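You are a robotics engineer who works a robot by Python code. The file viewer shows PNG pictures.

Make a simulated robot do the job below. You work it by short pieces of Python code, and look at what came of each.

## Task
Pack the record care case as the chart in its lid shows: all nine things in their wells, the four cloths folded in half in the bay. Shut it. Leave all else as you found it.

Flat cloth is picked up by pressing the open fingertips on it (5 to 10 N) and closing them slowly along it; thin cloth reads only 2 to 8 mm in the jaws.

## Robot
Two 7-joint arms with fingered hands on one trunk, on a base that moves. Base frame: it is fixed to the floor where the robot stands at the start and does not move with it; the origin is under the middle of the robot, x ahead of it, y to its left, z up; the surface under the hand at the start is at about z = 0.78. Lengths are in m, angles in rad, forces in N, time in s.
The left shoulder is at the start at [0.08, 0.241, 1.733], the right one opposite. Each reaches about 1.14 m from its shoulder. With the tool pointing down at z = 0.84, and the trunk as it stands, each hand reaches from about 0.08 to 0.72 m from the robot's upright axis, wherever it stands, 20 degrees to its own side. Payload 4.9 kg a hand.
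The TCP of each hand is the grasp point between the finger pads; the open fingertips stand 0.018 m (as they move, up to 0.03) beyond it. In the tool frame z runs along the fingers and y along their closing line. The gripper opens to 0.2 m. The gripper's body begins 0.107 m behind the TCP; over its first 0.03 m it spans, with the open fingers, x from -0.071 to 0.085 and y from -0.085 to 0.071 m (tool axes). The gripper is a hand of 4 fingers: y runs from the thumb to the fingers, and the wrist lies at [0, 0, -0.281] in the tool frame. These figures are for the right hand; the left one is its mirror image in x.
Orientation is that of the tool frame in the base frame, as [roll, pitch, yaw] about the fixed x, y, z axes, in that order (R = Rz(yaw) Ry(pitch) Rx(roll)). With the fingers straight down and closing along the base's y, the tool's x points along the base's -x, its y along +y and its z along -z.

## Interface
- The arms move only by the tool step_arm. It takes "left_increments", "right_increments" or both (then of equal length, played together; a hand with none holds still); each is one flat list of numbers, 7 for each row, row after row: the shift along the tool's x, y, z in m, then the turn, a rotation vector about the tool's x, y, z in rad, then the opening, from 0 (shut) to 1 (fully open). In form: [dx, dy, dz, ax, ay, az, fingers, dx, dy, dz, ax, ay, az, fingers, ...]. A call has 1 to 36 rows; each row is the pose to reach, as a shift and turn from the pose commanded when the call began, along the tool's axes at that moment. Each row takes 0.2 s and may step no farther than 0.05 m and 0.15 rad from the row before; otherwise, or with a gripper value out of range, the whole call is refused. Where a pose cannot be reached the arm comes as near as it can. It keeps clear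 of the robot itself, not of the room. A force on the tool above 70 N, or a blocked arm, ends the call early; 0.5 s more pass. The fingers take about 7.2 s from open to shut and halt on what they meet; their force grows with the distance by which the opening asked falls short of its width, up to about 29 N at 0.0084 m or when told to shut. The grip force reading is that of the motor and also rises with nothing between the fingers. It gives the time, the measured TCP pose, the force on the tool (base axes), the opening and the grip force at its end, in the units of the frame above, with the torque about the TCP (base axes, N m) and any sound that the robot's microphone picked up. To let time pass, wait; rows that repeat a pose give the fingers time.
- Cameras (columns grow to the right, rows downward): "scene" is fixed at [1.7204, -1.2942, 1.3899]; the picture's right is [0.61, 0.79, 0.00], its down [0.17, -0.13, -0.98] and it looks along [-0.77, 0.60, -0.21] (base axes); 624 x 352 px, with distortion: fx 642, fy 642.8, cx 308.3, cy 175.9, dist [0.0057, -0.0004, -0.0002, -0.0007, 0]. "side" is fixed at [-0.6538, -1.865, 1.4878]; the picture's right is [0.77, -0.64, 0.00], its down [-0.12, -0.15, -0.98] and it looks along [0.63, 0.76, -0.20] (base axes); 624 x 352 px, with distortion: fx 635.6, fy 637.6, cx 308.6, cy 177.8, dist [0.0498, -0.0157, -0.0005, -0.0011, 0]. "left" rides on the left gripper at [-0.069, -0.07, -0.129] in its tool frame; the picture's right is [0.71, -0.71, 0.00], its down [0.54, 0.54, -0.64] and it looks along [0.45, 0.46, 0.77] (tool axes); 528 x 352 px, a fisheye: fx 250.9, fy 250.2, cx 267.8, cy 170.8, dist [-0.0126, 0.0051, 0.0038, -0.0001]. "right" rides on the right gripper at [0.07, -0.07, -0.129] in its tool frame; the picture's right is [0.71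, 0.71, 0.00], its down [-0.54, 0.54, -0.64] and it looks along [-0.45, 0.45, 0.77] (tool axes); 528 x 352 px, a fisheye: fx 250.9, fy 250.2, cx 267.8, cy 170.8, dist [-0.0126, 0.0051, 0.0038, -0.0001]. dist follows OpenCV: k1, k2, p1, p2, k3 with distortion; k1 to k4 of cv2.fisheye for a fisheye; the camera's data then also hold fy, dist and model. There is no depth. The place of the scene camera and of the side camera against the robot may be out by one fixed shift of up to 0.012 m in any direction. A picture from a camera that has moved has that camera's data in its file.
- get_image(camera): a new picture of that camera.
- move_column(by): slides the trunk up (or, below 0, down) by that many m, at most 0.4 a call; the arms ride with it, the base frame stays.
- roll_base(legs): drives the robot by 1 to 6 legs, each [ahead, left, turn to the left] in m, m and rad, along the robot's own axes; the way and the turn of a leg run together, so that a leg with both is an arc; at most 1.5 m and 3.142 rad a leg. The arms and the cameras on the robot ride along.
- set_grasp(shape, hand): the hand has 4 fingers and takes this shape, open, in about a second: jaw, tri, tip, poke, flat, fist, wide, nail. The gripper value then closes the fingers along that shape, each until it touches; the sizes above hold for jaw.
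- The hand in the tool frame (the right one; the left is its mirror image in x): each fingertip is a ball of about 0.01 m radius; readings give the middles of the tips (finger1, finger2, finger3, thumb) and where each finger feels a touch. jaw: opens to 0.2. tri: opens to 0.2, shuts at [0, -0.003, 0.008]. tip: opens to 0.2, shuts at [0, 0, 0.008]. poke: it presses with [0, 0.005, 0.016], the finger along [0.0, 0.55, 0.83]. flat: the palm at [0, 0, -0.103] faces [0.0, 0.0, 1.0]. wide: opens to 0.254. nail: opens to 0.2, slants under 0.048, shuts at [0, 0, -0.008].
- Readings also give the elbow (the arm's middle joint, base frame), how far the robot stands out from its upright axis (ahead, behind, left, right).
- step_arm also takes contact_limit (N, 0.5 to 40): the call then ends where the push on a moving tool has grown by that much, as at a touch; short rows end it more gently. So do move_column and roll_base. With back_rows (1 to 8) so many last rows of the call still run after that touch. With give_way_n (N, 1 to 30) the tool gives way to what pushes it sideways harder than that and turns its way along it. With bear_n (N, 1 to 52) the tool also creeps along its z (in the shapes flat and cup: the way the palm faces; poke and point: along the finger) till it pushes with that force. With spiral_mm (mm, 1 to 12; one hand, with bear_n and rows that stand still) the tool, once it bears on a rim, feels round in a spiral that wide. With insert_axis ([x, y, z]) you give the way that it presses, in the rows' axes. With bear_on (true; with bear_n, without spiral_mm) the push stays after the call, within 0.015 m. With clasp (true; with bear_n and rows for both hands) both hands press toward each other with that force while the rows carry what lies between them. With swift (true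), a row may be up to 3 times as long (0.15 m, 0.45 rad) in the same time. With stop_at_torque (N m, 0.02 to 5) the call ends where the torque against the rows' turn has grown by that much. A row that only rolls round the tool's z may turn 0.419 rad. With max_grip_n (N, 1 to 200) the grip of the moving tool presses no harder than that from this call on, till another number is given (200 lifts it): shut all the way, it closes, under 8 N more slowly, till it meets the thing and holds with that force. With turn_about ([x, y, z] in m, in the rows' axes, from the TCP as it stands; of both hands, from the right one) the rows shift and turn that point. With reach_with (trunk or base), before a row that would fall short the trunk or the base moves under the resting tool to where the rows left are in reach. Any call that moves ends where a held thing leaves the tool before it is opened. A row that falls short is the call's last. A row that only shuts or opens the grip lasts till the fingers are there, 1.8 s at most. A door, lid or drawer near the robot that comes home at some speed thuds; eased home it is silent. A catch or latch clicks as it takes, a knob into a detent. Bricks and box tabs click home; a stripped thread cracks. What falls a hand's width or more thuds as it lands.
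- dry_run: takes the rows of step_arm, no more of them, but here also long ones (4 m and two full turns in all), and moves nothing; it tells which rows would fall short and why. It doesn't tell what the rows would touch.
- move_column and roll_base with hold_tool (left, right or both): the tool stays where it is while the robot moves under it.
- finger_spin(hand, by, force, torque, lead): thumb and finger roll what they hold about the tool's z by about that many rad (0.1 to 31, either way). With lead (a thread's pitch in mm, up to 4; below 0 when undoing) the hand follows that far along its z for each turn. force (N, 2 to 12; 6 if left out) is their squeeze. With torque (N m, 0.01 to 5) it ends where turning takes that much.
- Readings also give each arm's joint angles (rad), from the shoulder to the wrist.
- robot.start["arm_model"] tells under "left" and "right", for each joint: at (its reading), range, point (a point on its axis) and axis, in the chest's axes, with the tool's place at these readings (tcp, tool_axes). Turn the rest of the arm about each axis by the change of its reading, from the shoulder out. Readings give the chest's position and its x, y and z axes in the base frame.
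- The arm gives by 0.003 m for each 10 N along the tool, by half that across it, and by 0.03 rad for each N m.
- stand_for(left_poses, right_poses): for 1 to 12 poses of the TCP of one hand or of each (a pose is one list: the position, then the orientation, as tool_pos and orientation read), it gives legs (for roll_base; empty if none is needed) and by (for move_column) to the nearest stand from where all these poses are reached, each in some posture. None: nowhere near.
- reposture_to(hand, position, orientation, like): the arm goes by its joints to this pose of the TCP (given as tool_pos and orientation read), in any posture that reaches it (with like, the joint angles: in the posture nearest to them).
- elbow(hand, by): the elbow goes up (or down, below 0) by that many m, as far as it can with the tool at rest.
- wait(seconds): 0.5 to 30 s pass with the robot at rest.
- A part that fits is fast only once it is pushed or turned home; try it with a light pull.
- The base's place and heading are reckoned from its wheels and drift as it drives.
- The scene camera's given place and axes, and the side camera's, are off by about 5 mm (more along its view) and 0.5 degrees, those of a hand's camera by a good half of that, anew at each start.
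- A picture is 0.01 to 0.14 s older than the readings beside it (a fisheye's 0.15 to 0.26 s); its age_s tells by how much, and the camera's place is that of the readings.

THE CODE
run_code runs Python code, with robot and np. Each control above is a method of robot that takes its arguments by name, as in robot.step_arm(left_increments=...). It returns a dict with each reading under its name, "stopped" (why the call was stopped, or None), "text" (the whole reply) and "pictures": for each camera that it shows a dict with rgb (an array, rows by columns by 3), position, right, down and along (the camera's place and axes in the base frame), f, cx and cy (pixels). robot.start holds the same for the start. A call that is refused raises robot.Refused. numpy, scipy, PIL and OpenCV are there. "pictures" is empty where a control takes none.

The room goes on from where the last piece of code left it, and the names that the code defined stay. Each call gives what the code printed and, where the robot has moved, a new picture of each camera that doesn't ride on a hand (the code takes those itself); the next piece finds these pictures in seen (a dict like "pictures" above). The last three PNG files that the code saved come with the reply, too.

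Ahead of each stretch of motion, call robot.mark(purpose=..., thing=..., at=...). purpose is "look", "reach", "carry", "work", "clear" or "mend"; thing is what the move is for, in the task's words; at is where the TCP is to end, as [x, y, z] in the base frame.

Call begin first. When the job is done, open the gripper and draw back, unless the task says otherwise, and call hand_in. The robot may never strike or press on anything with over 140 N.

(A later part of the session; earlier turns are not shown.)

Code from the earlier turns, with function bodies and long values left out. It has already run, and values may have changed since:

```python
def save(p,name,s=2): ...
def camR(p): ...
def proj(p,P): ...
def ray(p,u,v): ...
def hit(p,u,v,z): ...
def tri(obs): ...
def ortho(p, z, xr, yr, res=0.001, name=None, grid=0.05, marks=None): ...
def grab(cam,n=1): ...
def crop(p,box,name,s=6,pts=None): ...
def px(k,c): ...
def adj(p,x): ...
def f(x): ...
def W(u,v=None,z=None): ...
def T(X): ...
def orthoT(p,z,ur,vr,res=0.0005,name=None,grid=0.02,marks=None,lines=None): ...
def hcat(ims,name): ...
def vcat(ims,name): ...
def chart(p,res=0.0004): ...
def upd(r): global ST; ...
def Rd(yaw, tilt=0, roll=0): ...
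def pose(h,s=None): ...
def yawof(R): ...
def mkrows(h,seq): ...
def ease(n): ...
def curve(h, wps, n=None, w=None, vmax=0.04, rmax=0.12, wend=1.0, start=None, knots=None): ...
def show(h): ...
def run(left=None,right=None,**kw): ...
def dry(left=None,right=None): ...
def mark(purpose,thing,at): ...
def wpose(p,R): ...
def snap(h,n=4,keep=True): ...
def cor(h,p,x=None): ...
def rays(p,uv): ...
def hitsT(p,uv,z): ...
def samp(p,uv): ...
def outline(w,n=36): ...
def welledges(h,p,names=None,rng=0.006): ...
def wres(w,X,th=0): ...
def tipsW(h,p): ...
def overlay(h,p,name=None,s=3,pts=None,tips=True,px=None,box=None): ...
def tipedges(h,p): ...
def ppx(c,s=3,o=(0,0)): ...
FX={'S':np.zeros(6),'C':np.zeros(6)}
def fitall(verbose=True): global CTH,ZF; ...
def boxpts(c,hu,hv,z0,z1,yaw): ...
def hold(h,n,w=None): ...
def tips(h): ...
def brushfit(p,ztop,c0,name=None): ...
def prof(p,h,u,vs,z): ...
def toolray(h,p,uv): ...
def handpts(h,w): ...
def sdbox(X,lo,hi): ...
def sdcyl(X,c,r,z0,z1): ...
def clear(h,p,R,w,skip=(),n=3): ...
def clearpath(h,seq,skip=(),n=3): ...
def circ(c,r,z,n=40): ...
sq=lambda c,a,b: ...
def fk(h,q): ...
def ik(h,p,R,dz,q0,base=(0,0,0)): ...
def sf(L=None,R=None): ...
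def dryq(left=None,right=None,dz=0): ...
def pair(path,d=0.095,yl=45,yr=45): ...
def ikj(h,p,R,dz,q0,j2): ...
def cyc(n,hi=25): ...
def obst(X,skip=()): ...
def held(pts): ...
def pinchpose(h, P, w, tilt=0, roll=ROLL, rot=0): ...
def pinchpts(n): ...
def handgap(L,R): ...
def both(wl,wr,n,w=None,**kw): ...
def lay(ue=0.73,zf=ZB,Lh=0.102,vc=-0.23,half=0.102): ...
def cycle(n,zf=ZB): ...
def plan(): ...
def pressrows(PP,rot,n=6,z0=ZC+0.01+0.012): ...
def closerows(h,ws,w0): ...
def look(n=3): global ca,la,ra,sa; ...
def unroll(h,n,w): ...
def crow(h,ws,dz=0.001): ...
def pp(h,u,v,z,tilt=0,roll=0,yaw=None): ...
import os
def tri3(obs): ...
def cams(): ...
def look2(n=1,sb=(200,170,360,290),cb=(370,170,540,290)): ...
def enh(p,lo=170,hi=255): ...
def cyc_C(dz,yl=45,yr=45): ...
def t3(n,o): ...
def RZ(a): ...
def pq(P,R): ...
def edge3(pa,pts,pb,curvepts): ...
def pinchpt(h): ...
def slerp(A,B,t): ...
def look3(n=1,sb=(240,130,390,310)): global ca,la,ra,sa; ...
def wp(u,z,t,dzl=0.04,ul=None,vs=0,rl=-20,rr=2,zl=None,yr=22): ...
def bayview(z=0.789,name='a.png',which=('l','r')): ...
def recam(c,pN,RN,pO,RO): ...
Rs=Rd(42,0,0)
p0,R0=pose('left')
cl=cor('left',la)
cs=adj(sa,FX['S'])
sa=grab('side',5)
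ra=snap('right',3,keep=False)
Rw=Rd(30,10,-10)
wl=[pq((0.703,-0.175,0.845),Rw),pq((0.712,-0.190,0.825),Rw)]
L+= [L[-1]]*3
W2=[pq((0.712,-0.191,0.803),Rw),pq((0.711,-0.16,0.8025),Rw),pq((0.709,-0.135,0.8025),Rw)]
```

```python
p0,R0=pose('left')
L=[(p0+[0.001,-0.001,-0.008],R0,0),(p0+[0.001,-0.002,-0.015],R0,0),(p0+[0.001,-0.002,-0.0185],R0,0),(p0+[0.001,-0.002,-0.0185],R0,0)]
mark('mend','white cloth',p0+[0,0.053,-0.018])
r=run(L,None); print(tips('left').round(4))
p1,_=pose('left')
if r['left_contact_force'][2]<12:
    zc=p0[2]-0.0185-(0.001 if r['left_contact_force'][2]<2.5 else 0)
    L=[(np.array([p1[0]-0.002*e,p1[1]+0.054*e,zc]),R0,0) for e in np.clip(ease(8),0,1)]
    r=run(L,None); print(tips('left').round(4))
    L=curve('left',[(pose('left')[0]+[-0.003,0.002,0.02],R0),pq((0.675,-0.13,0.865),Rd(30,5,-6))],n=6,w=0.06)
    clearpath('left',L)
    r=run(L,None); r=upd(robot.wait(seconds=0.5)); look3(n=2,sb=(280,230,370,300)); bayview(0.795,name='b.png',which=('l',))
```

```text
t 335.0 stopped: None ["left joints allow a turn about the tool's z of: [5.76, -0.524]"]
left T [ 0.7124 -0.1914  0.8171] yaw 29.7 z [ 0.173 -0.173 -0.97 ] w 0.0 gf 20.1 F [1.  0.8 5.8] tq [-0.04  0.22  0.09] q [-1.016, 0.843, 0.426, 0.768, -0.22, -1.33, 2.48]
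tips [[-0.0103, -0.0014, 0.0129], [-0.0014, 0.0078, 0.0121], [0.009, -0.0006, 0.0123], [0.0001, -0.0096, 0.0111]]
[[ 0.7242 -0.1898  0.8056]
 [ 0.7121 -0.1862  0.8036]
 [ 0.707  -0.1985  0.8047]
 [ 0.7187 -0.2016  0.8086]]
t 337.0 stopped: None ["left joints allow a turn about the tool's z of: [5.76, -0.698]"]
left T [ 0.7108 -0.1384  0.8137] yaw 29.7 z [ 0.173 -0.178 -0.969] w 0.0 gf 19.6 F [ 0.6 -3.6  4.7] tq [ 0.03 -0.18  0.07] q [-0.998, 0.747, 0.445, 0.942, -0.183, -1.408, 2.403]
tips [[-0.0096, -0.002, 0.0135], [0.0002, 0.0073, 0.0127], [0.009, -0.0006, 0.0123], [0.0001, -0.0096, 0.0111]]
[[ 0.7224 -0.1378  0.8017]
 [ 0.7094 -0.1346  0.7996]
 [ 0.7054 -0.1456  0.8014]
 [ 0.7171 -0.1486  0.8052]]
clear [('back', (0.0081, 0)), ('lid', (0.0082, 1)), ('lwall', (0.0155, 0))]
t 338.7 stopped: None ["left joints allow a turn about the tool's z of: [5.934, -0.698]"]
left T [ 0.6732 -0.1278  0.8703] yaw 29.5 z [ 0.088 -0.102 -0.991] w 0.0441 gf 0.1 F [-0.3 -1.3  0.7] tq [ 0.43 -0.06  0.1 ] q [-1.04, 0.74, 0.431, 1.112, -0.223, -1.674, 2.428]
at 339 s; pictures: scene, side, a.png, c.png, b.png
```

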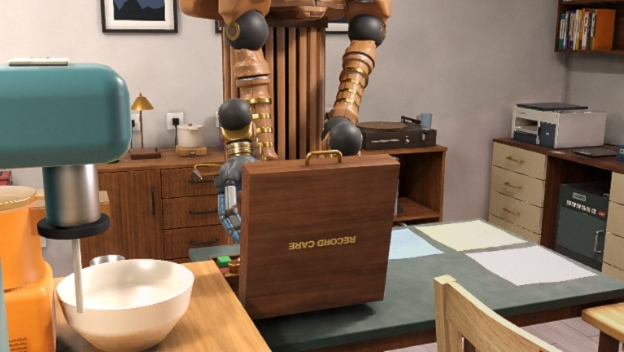

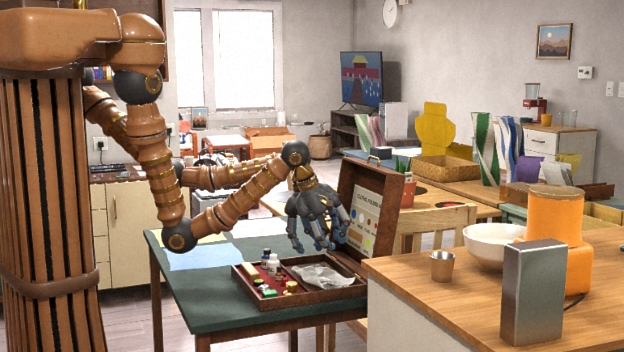

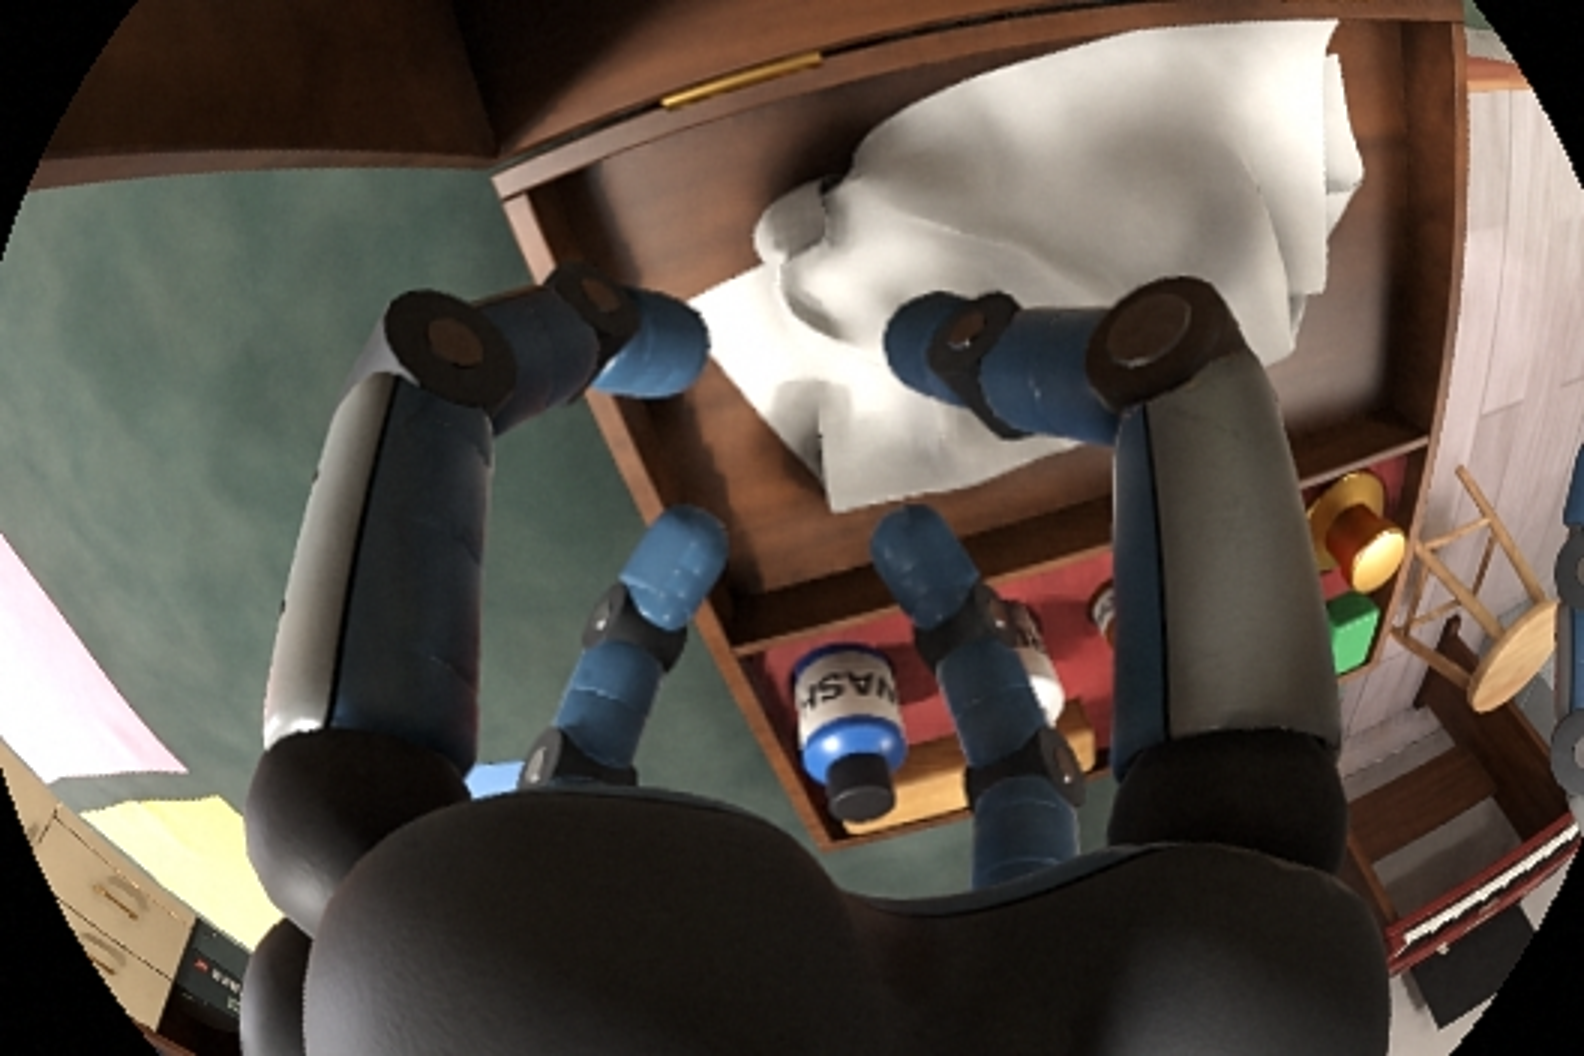

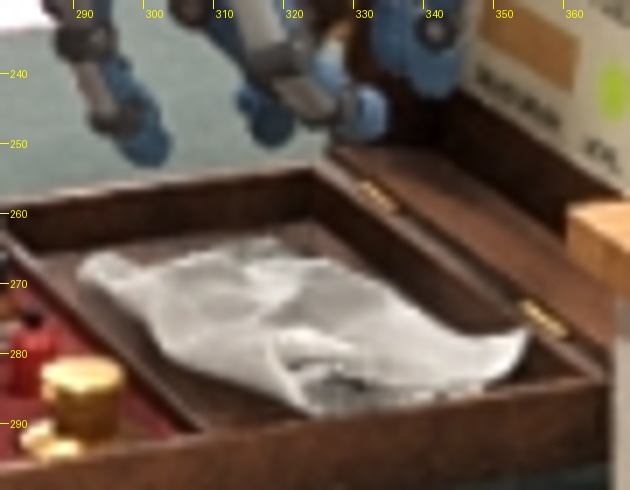

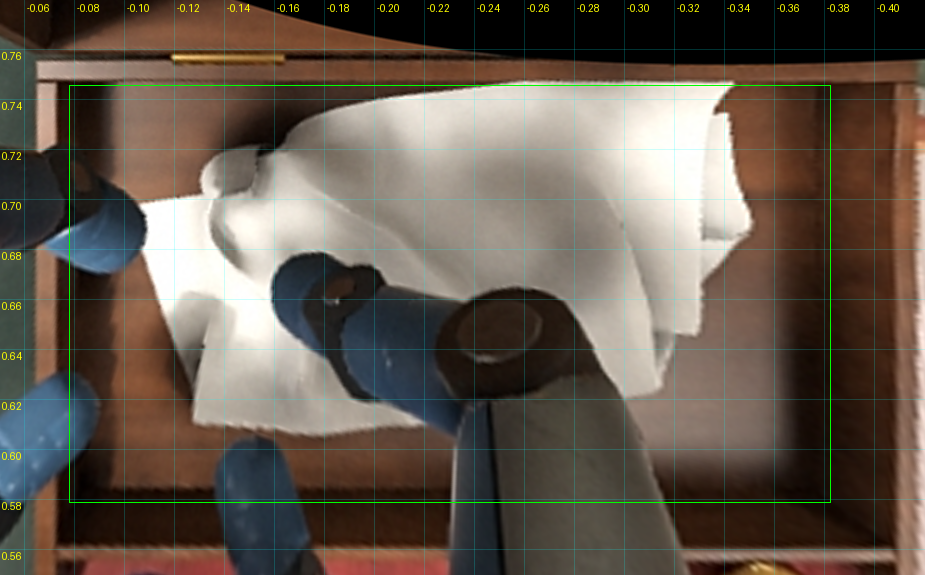

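```python
cl=cor('left',la); sa=grab('side',5); cs=adj(sa,FX['S'])
for z in (0.80,0.81):
    X=hitsT(cl,[ppx((828,182)),ppx((755,232)),ppx((780,265)),ppx((822,235))],z); print(z,X.round(3).tolist(),proj(cs,W(X)).round(1).tolist())
crop(sa,(285,255,360,295),'c.png',16); crop(la,(225,35,325,135),'a.png',10)
RLp=Rd(28,18,-8); RRp=Rd(45,14,20)
a=pq((0.707,-0.141,0.805),RLp); a2=pq((0.70,-0.105,0.825),RLp); b=pq((0.708,-0.262,0.805),RRp)
print(clear('left',*a,0.035,n=3),clear('left',*a2,0.0,n=3),clear('right',*b,0.0,n=3),handgap([a+(0.175,)],[b+(0,)]))
print(dryq([a,a2],[b,b]))
os.remove('b.png')
```

```text
0.8 [[0.722, -0.155, 0.8], [0.714, -0.132, 0.8], [0.702, -0.135, 0.8], [0.707, -0.149, 0.8]] [[325.4, 265.2], [320.4, 263.3], [317.6, 264.1], [320.6, 265.2]]
0.81 [[0.723, -0.155, 0.81], [0.716, -0.132, 0.81], [0.705, -0.136, 0.81], [0.71, -0.149, 0.81]] [[325.8, 262.2], [321.0, 260.4], [318.3, 261.1], [321.3, 262.2]]
[('lwall', 0.0028), ('back', 0.0041), ('lid', 0.0115)] [('lwall', 0.0063), ('lid', 0.0209), ('back', 0.0287)] [('counter', 0.0072), ('back', 0.0105), ('lid', 0.0157)] (0.022, 0)
every row is in reach
at 339 s; pictures: scene, side, c.png, a.png
```

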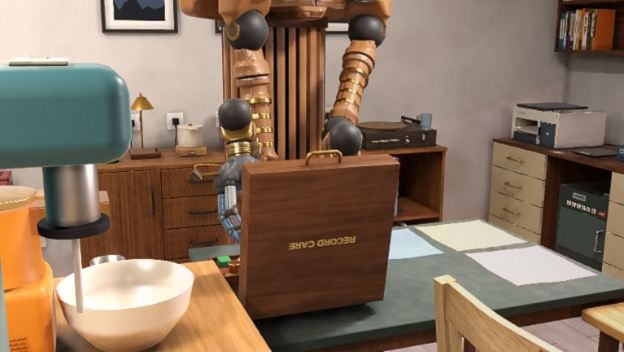

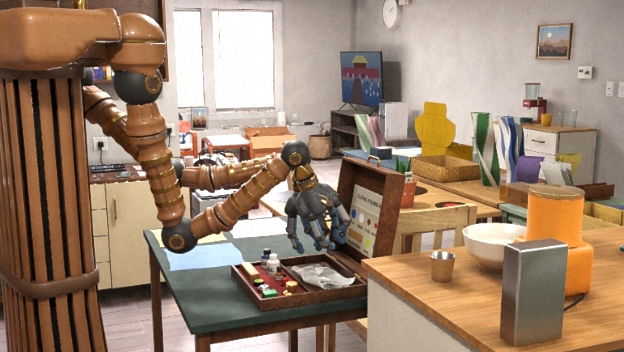

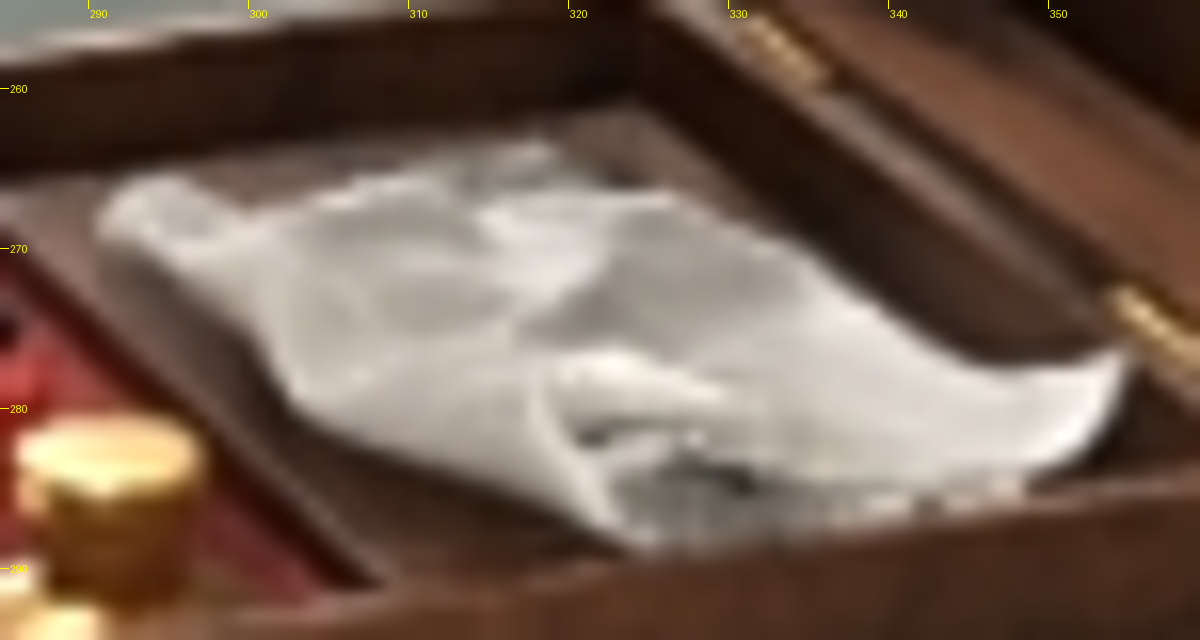

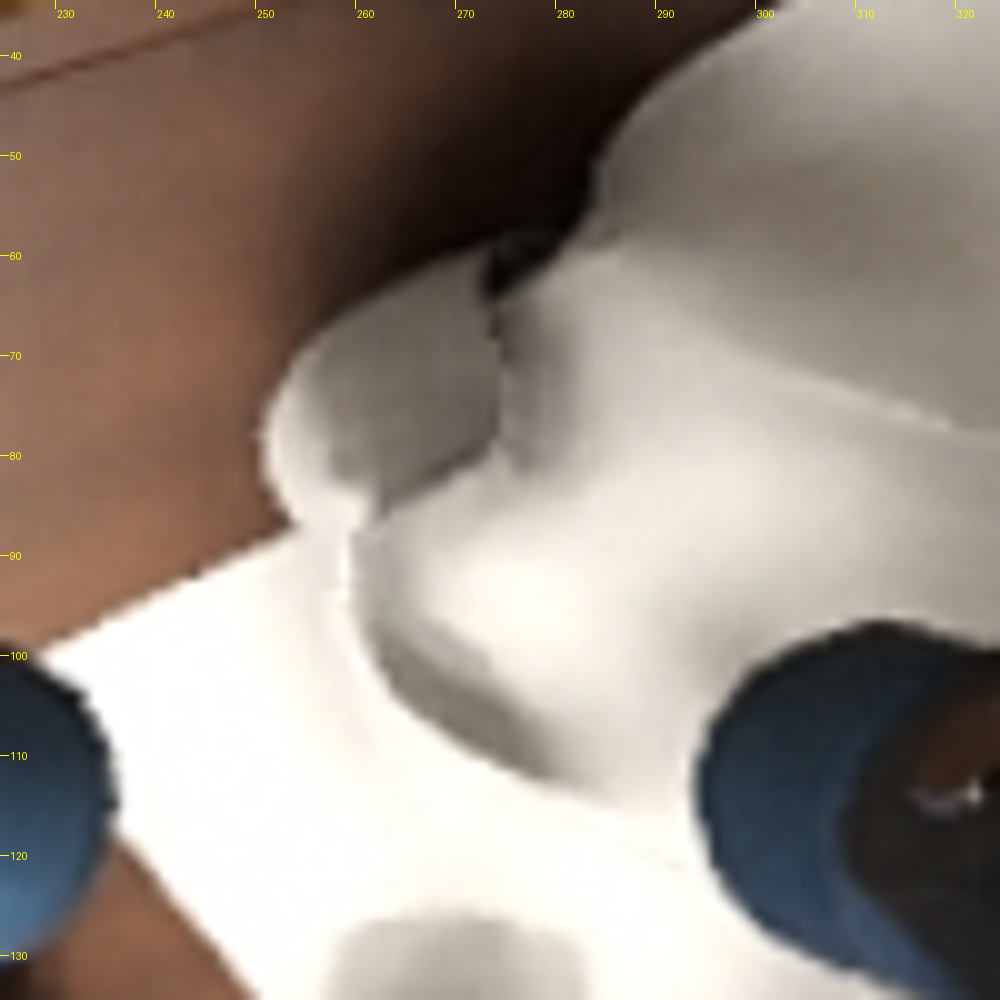

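```python
for yaw,t,ro in ((45,12,-3),(40,12,-3),(40,16,-3),(35,14,0),(45,18,-3)):
    R_=Rd(yaw,t,ro); a=pq((0.706,-0.143,0.8035),R_); a2=pq((0.70,-0.112,0.822),R_)
    b=pq((0.695,-0.275,0.805),Rd(45,16,16))
    print(yaw,t,ro,clear('left',*a,0.034,n=3),clear('left',*a2,0.0,n=2),clear('right',*b,0.0,n=2),handgap([a+(0.17,)],[b+(0,)]),dryq([a,a2],[b,b])[:60])
```

```text
45 12 -3 [('back', 0.0077), ('lid', 0.0125), ('lwall', 0.0164)] [('lid', 0.0123), ('lwall', 0.0129)] [('counter', 0.0181), ('back', 0.0244)] (0.0337, 0) every row is in reach
40 12 -3 [('back', 0.006), ('lid', 0.0123), ('lwall', 0.0144)] [('lwall', 0.0121), ('lid', 0.02)] [('counter', 0.0181), ('back', 0.0244)] (0.0325, 0) every row is in reach
40 16 -3 [('back', 0.0078), ('lwall', 0.0123), ('lid', 0.0155)] [('lwall', 0.0113), ('lid', 0.025)] [('counter', 0.0181), ('back', 0.0244)] (0.031, 0) every row is in reach
35 14 0 [('back', 0.0062), ('lid', 0.0134), ('lwall', 0.0146)] [('lwall', 0.0122), ('lid', 0.0207)] [('counter', 0.0181), ('back', 0.0244)] (0.0247, 0) every row is in reach
45 18 -3 [('back', 0.0101), ('lwall', 0.013), ('lid', 0.0186)] [('lwall', 0.0114), ('lid', 0.0246)] [('counter', 0.0181), ('back', 0.0244)] (0.0339, 0) every row is in reach
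at 339 s; pictures: scene, side
```

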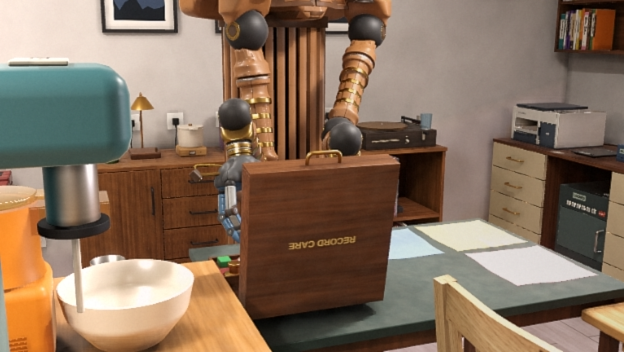

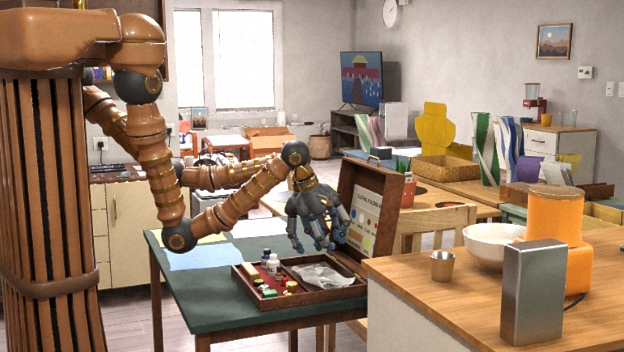

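```python
RLp=Rd(42,10,-3); RRp=Rd(45,16,16)
wl=[pq((0.70,-0.14,0.835),RLp),pq((0.707,-0.143,0.815),RLp),pq((0.707,-0.143,0.8045),RLp)]
wr=[pq((0.685,-0.295,0.87),Rd(45,19,10)),pq((0.695,-0.275,0.825),RRp),pq((0.695,-0.275,0.807),RRp)]
L=curve('left',wl,n=13,w=0.036,wend=0.4,knots=[0,0.5,0.8,1]); R=curve('right',wr,n=13,w=0.0,wend=0.35,knots=[0,0.45,0.8,1])
print(len(L),len(R),handgap(L,R)); clearpath('left',L); clearpath('right',R); rr=dry(L,R)
mark('mend','white cloth',wl[-1][0])
if 'every row is in reach' in rr['text']:
    r=run(L,R); r=upd(robot.wait(seconds=0.5)); show('left'); show('right'); print(tips('left').round(4),tips('right').round(4)); look3(n=1,sb=(280,230,370,300))
```

```text
13 13 (0.0356, 12)
clear [('back', (0.0047, 12)), ('lid', (0.0092, 12)), ('lwall', (0.0162, 12))]
clear [('counter', (0.0181, 10)), ('back', (0.0253, 12)), ('lid', (0.0315, 12))]
every row is in reach
left fingertips at the last pose, as now bent (base frame): [[0.665, -0.338, 0.808], [0.613, -0.318, 0.798], [0.593, -0.37, 0.801], [0.644, -0.39, 0.81]]
right fingertips at the last pose, as now bent (base frame): [[0.556, -0.487, 0.797], [0.564, -0.455, 0.807], [0.595, -0.465, 0.816], [0.588, -0.498, 0.807]]
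t 342.3 stopped: None ["left joints allow a turn about the tool's z of: [6.109, -0.349]", "right joints allow a turn about the tool's z of: [2.269, -0.175]"]
left T [ 0.7057 -0.1419  0.8119] yaw 42.3 z [ 0.172 -0.048 -0.984] w 0.0353 gf 0.0 F [-0.5  0.9  1. ] tq [-0.11 -0.12  0.15] q [-1.025, 0.796, 0.431, 0.859, -0.325, -1.422, 2.691]
right T [ 0.6919 -0.2765  0.8149] yaw 47.2 z [ 0.264  0.277 -0.924] w 0.0 gf 20.7 F [0.6 0.1 1.1] tq [-0.03  0.17 -0.05] q [-0.279, 0.182, 1.016, 1.848, 0.222, -1.801, -2.752]
left T [ 0.7058 -0.1419  0.8119] yaw 42.3 z [ 0.172 -0.048 -0.984] w 0.0353 gf 0.0 F [-0.5  0.9  1. ] tq [-0.13 -0.08  0.13] q [-1.025, 0.796, 0.431, 0.859, -0.325, -1.422, 2.691]
right T [ 0.692  -0.2767  0.8149] yaw 47.2 z [ 0.264  0.277 -0.924] w 0.0 gf 20.0 F [0.7 0.1 1.1] tq [-0.04  0.18 -0.06] q [-0.279, 0.182, 1.016, 1.848, 0.222, -1.801, -2.752]
tips [[-0.0275, -0.0002, 0.0075], [0.0003, 0.0271, 0.0068], [0.0275, 0.0004, 0.0076], [0.0002, -0.0278, 0.0079]]
tips [[0.0103, 0.0014, 0.0086], [0.0009, 0.0108, 0.0094], [-0.0079, 0.0017, 0.0099], [-0.0001, -0.0088, 0.0093]]
[[ 0.7275 -0.124   0.8072]
 [ 0.689  -0.1224  0.8011]
 [ 0.6866 -0.1604  0.8017]
 [ 0.7252 -0.163   0.8083]] [[ 0.6868 -0.2804  0.803 ]
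 [ 0.686  -0.2674  0.8058]
 [ 0.6983 -0.2675  0.8088]
 [ 0.7009 -0.2801  0.8064]]
at 343 s; pictures: scene, side, a.png, b.png, c.png
```

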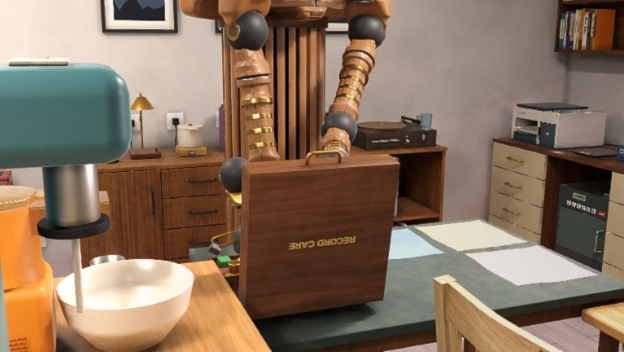

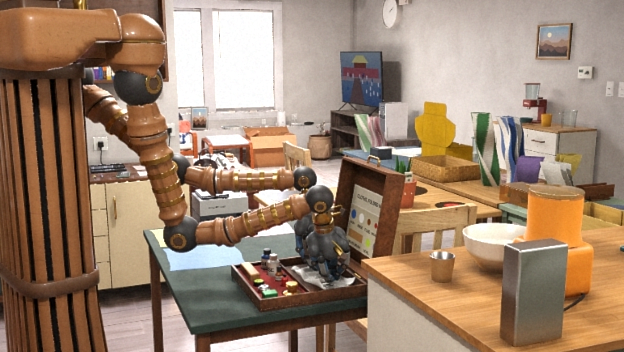

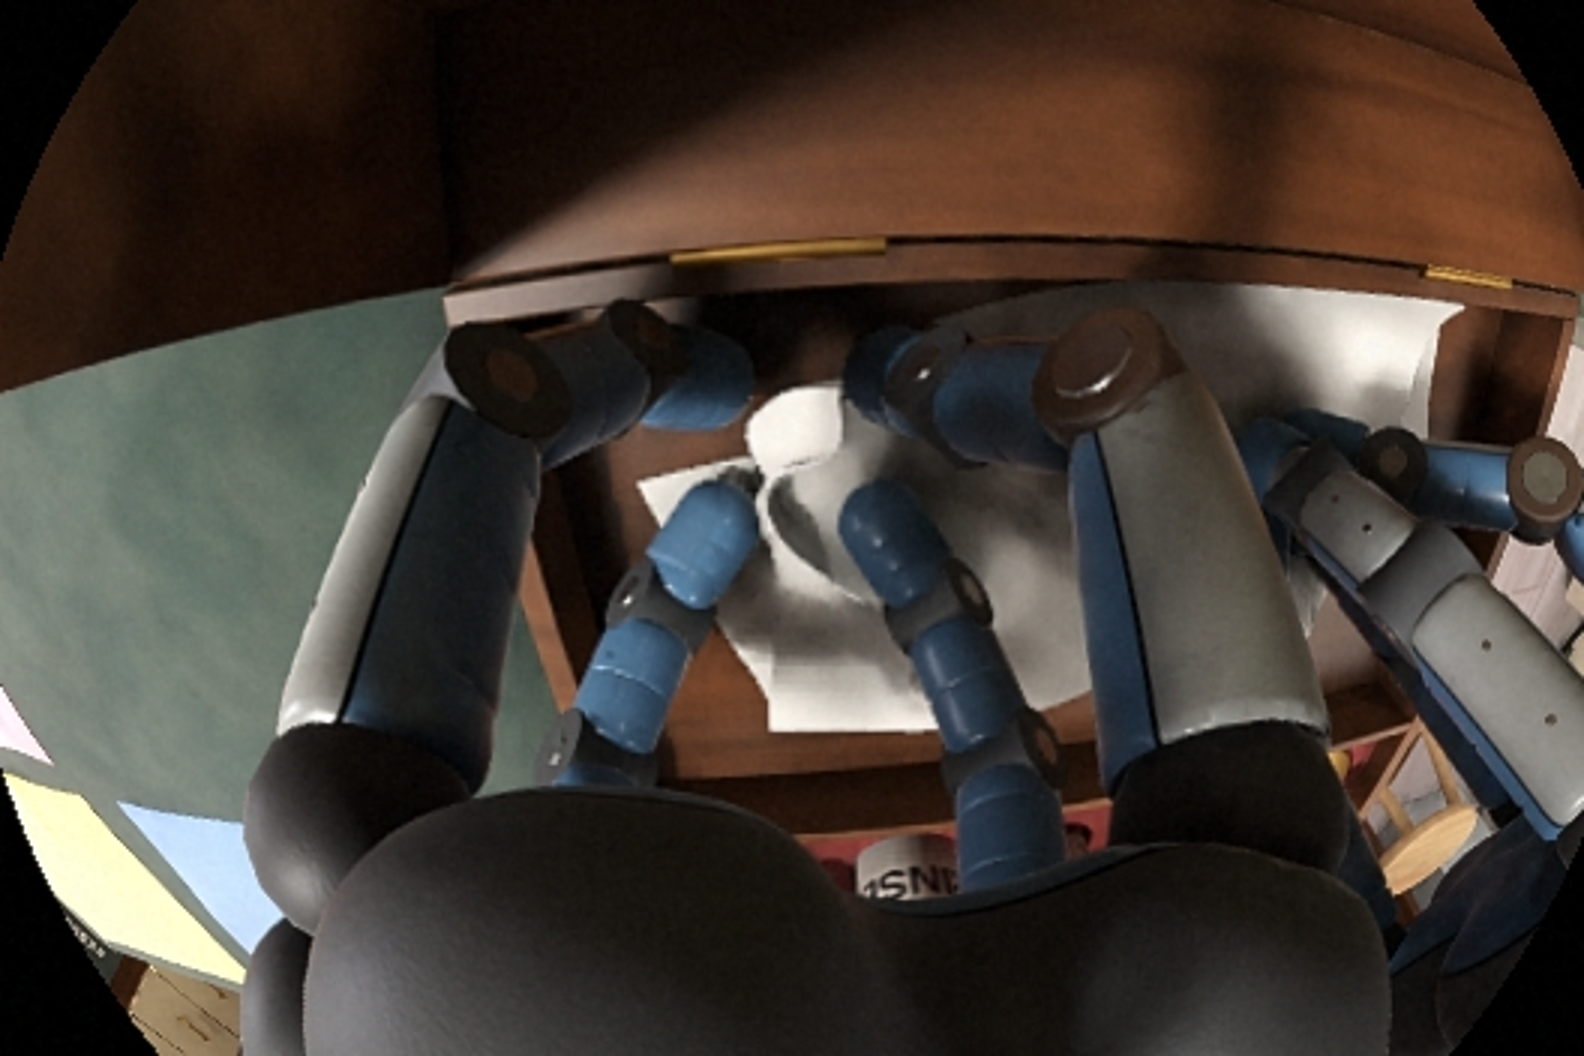

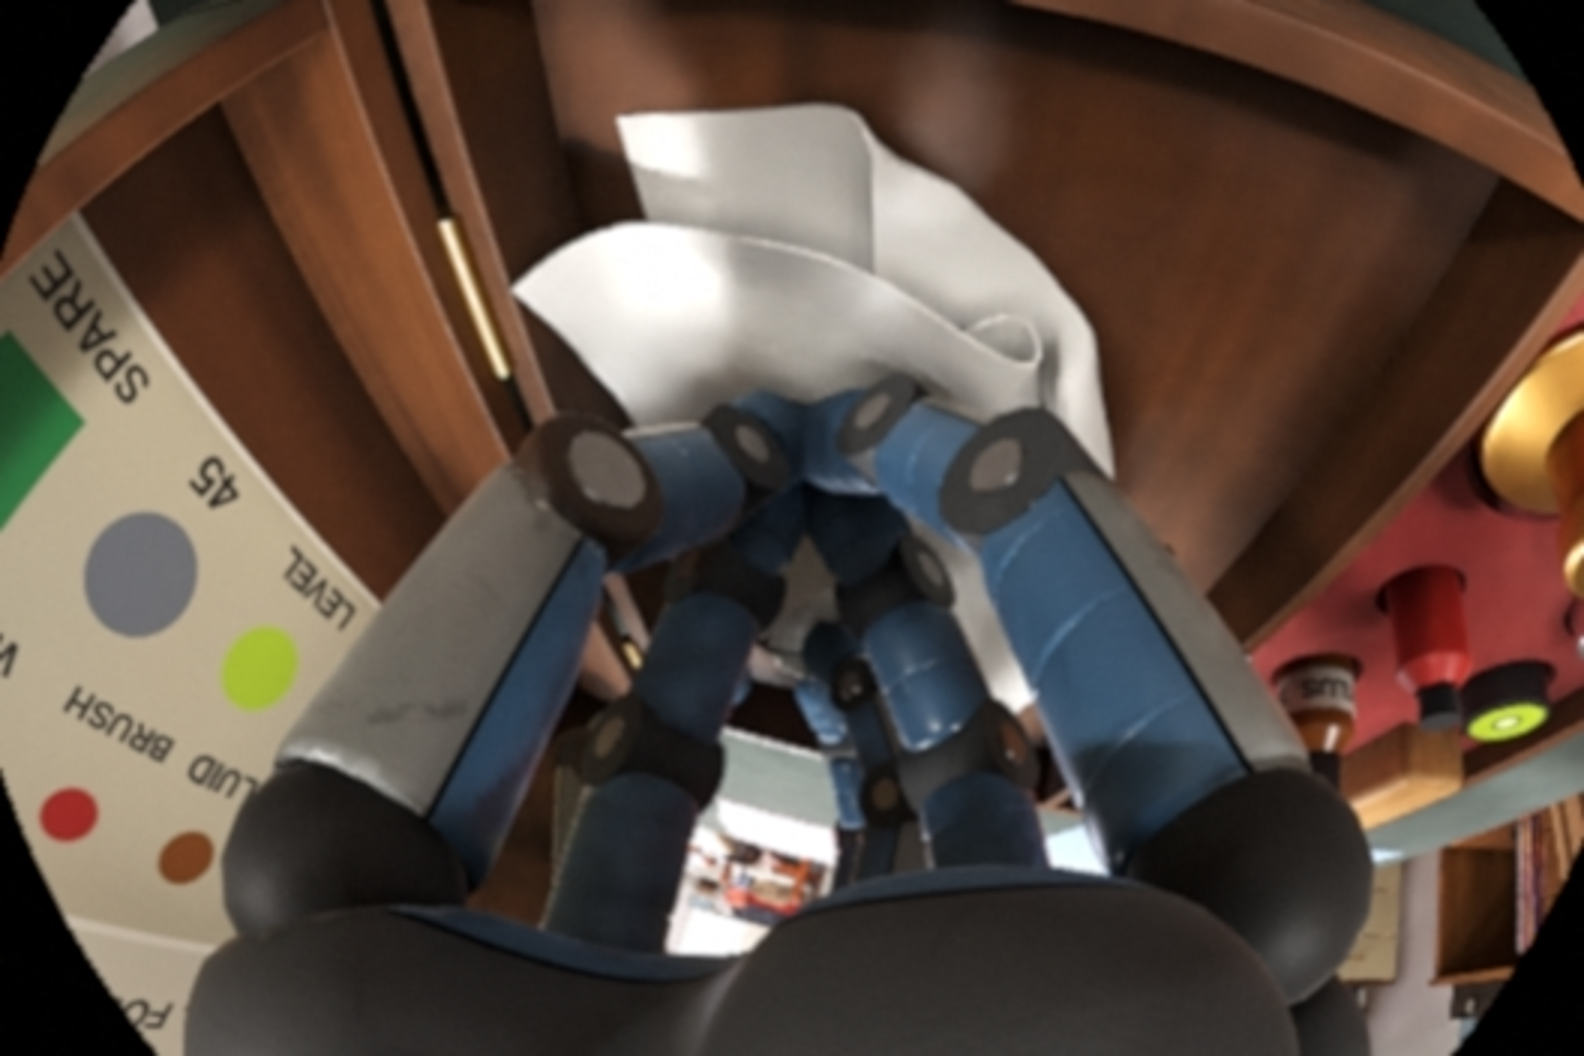

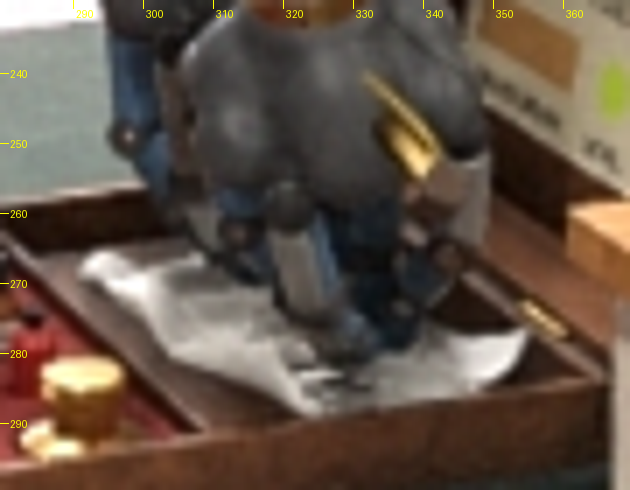

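```python
pl,Rl=pose('left'); pr,Rr=pose('right')
pl1=pl+[0.001,0,-0.003]; pr1=pr+[0,0,-0.0045]
L=[(pl+[0,0,-0.001],Rl,0.035/0.2),(pl+[0.001,0,-0.002],Rl,0.035/0.2),(pl1,Rl,0),(pl1,Rl,0),(pl1,Rl,0)]
R=[(pr+[0,0,-0.002],Rr,0)]+[(pr1,Rr,0)]*4
r=run(L,R,max_grip_n=9); print(r['left_fingertips'])
look3(n=1,sb=(280,230,370,300))
```

```text
t 344.3 stopped: None ["left joints allow a turn about the tool's z of: [6.109, -0.349]", "right joints allow a turn about the tool's z of: [2.269, -0.175]"]
left T [ 0.7064 -0.1425  0.8113] yaw 42.3 z [ 0.17  -0.049 -0.984] w 0.0073 gf 0.1 F [-2.8  0.3  6.9] tq [0.02 0.06 0.07] q [-1.021, 0.803, 0.431, 0.843, -0.325, -1.415, 2.693]
right T [ 0.6925 -0.2762  0.8109] yaw 47.2 z [ 0.264  0.277 -0.924] w 0.0 gf 8.6 F [1.  1.4 4.4] tq [-0.19  0.27 -0.09] q [-0.279, 0.18, 1.014, 1.836, 0.223, -1.789, -2.754]
[[-0.0137, 0.0005, 0.0094], [0.0002, 0.0174, 0.0091], [0.0164, -0.0009, 0.0086], [-0.0003, -0.0132, 0.0092]]
at 346 s; pictures: scene, side, a.png, b.png, c.png
```

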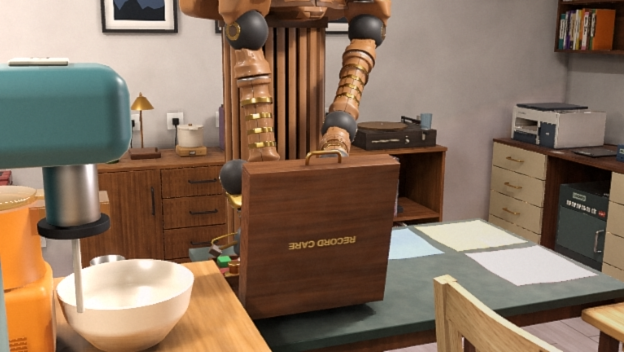

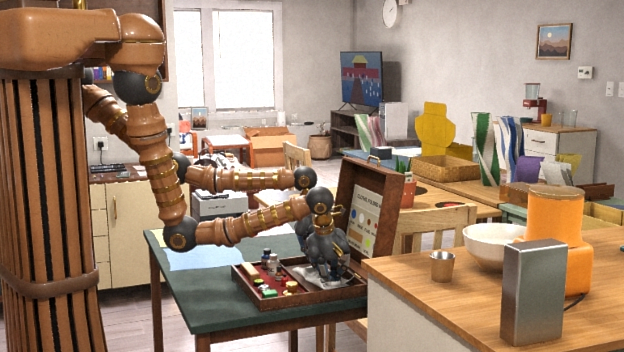

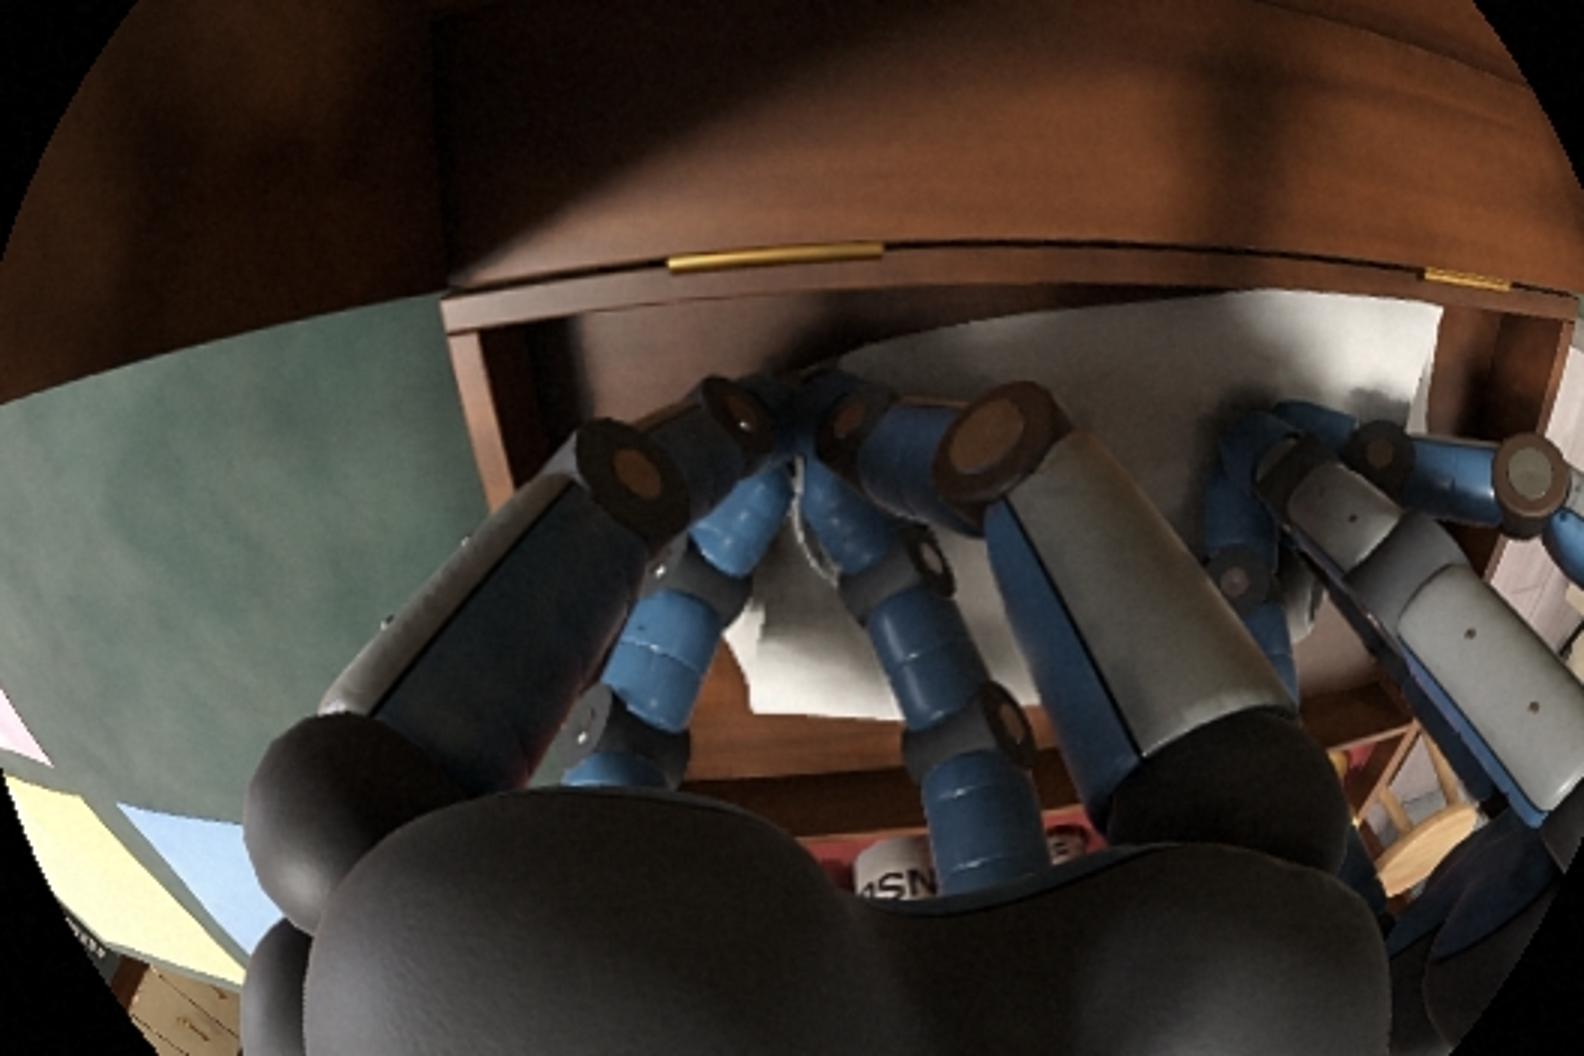

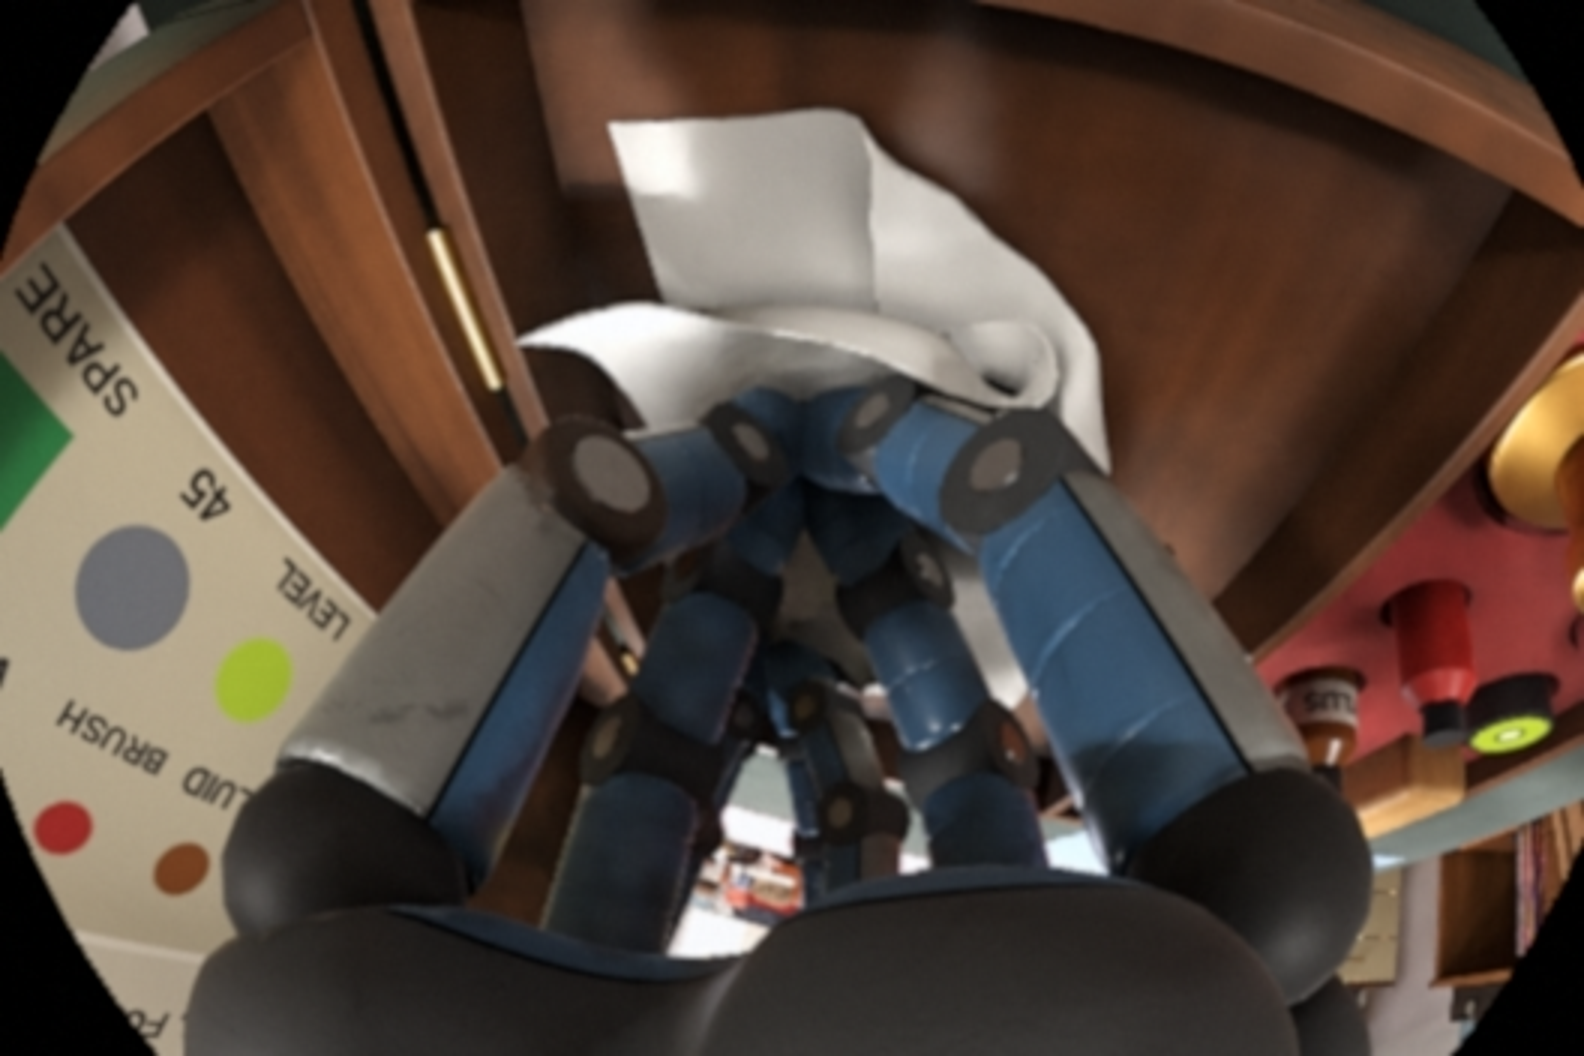

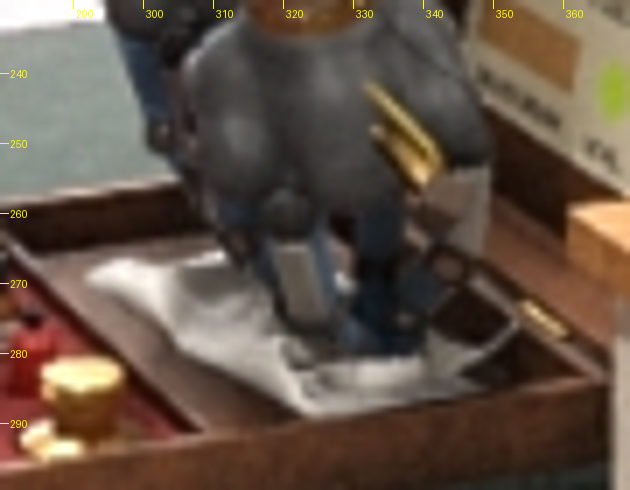

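```python
pl,Rl=pose('left')
L=[(pl,Rl,0)]+curve('left',[(pl+[-0.002,0.008,0.010],Rl),(pl+[-0.007,0.029,0.018],Rl)],n=7)
L=[(p,R_,0) for p,R_,g in L]
clearpath('left',L)
r=run(L,None); print(r['left_fingertips']); show('right')
look3(n=1,sb=(280,230,370,300))
```

```text
clear [('back', (0.012, 0)), ('lwall', (0.014, 7)), ('lid', (0.0155, 4))]
t 347.6 stopped: None ["left joints allow a turn about the tool's z of: [6.109, -0.524]"]
left T [ 0.6999 -0.1136  0.827 ] yaw 42.3 z [ 0.172 -0.051 -0.984] w 0.0 gf 9.3 F [ 0.3  0.2 -0.1] tq [-0.28 -0.04  0.12] q [-1.03, 0.737, 0.442, 1.009, -0.305, -1.506, 2.644]
[[-0.0104, 0.0027, 0.013], [0.001, 0.0132, 0.0103], [0.0121, -0.0002, 0.0082], [0.0001, -0.0071, 0.0124]]
right T [ 0.6927 -0.2763  0.8108] yaw 47.2 z [ 0.264  0.277 -0.924] w 0.0 gf 8.8 F [0.4 1.7 4.7] tq [-0.17  0.28 -0.09] q [-0.279, 0.18, 1.014, 1.838, 0.223, -1.791, -2.752]
at 348 s; pictures: scene, side, a.png, b.png, c.png
```

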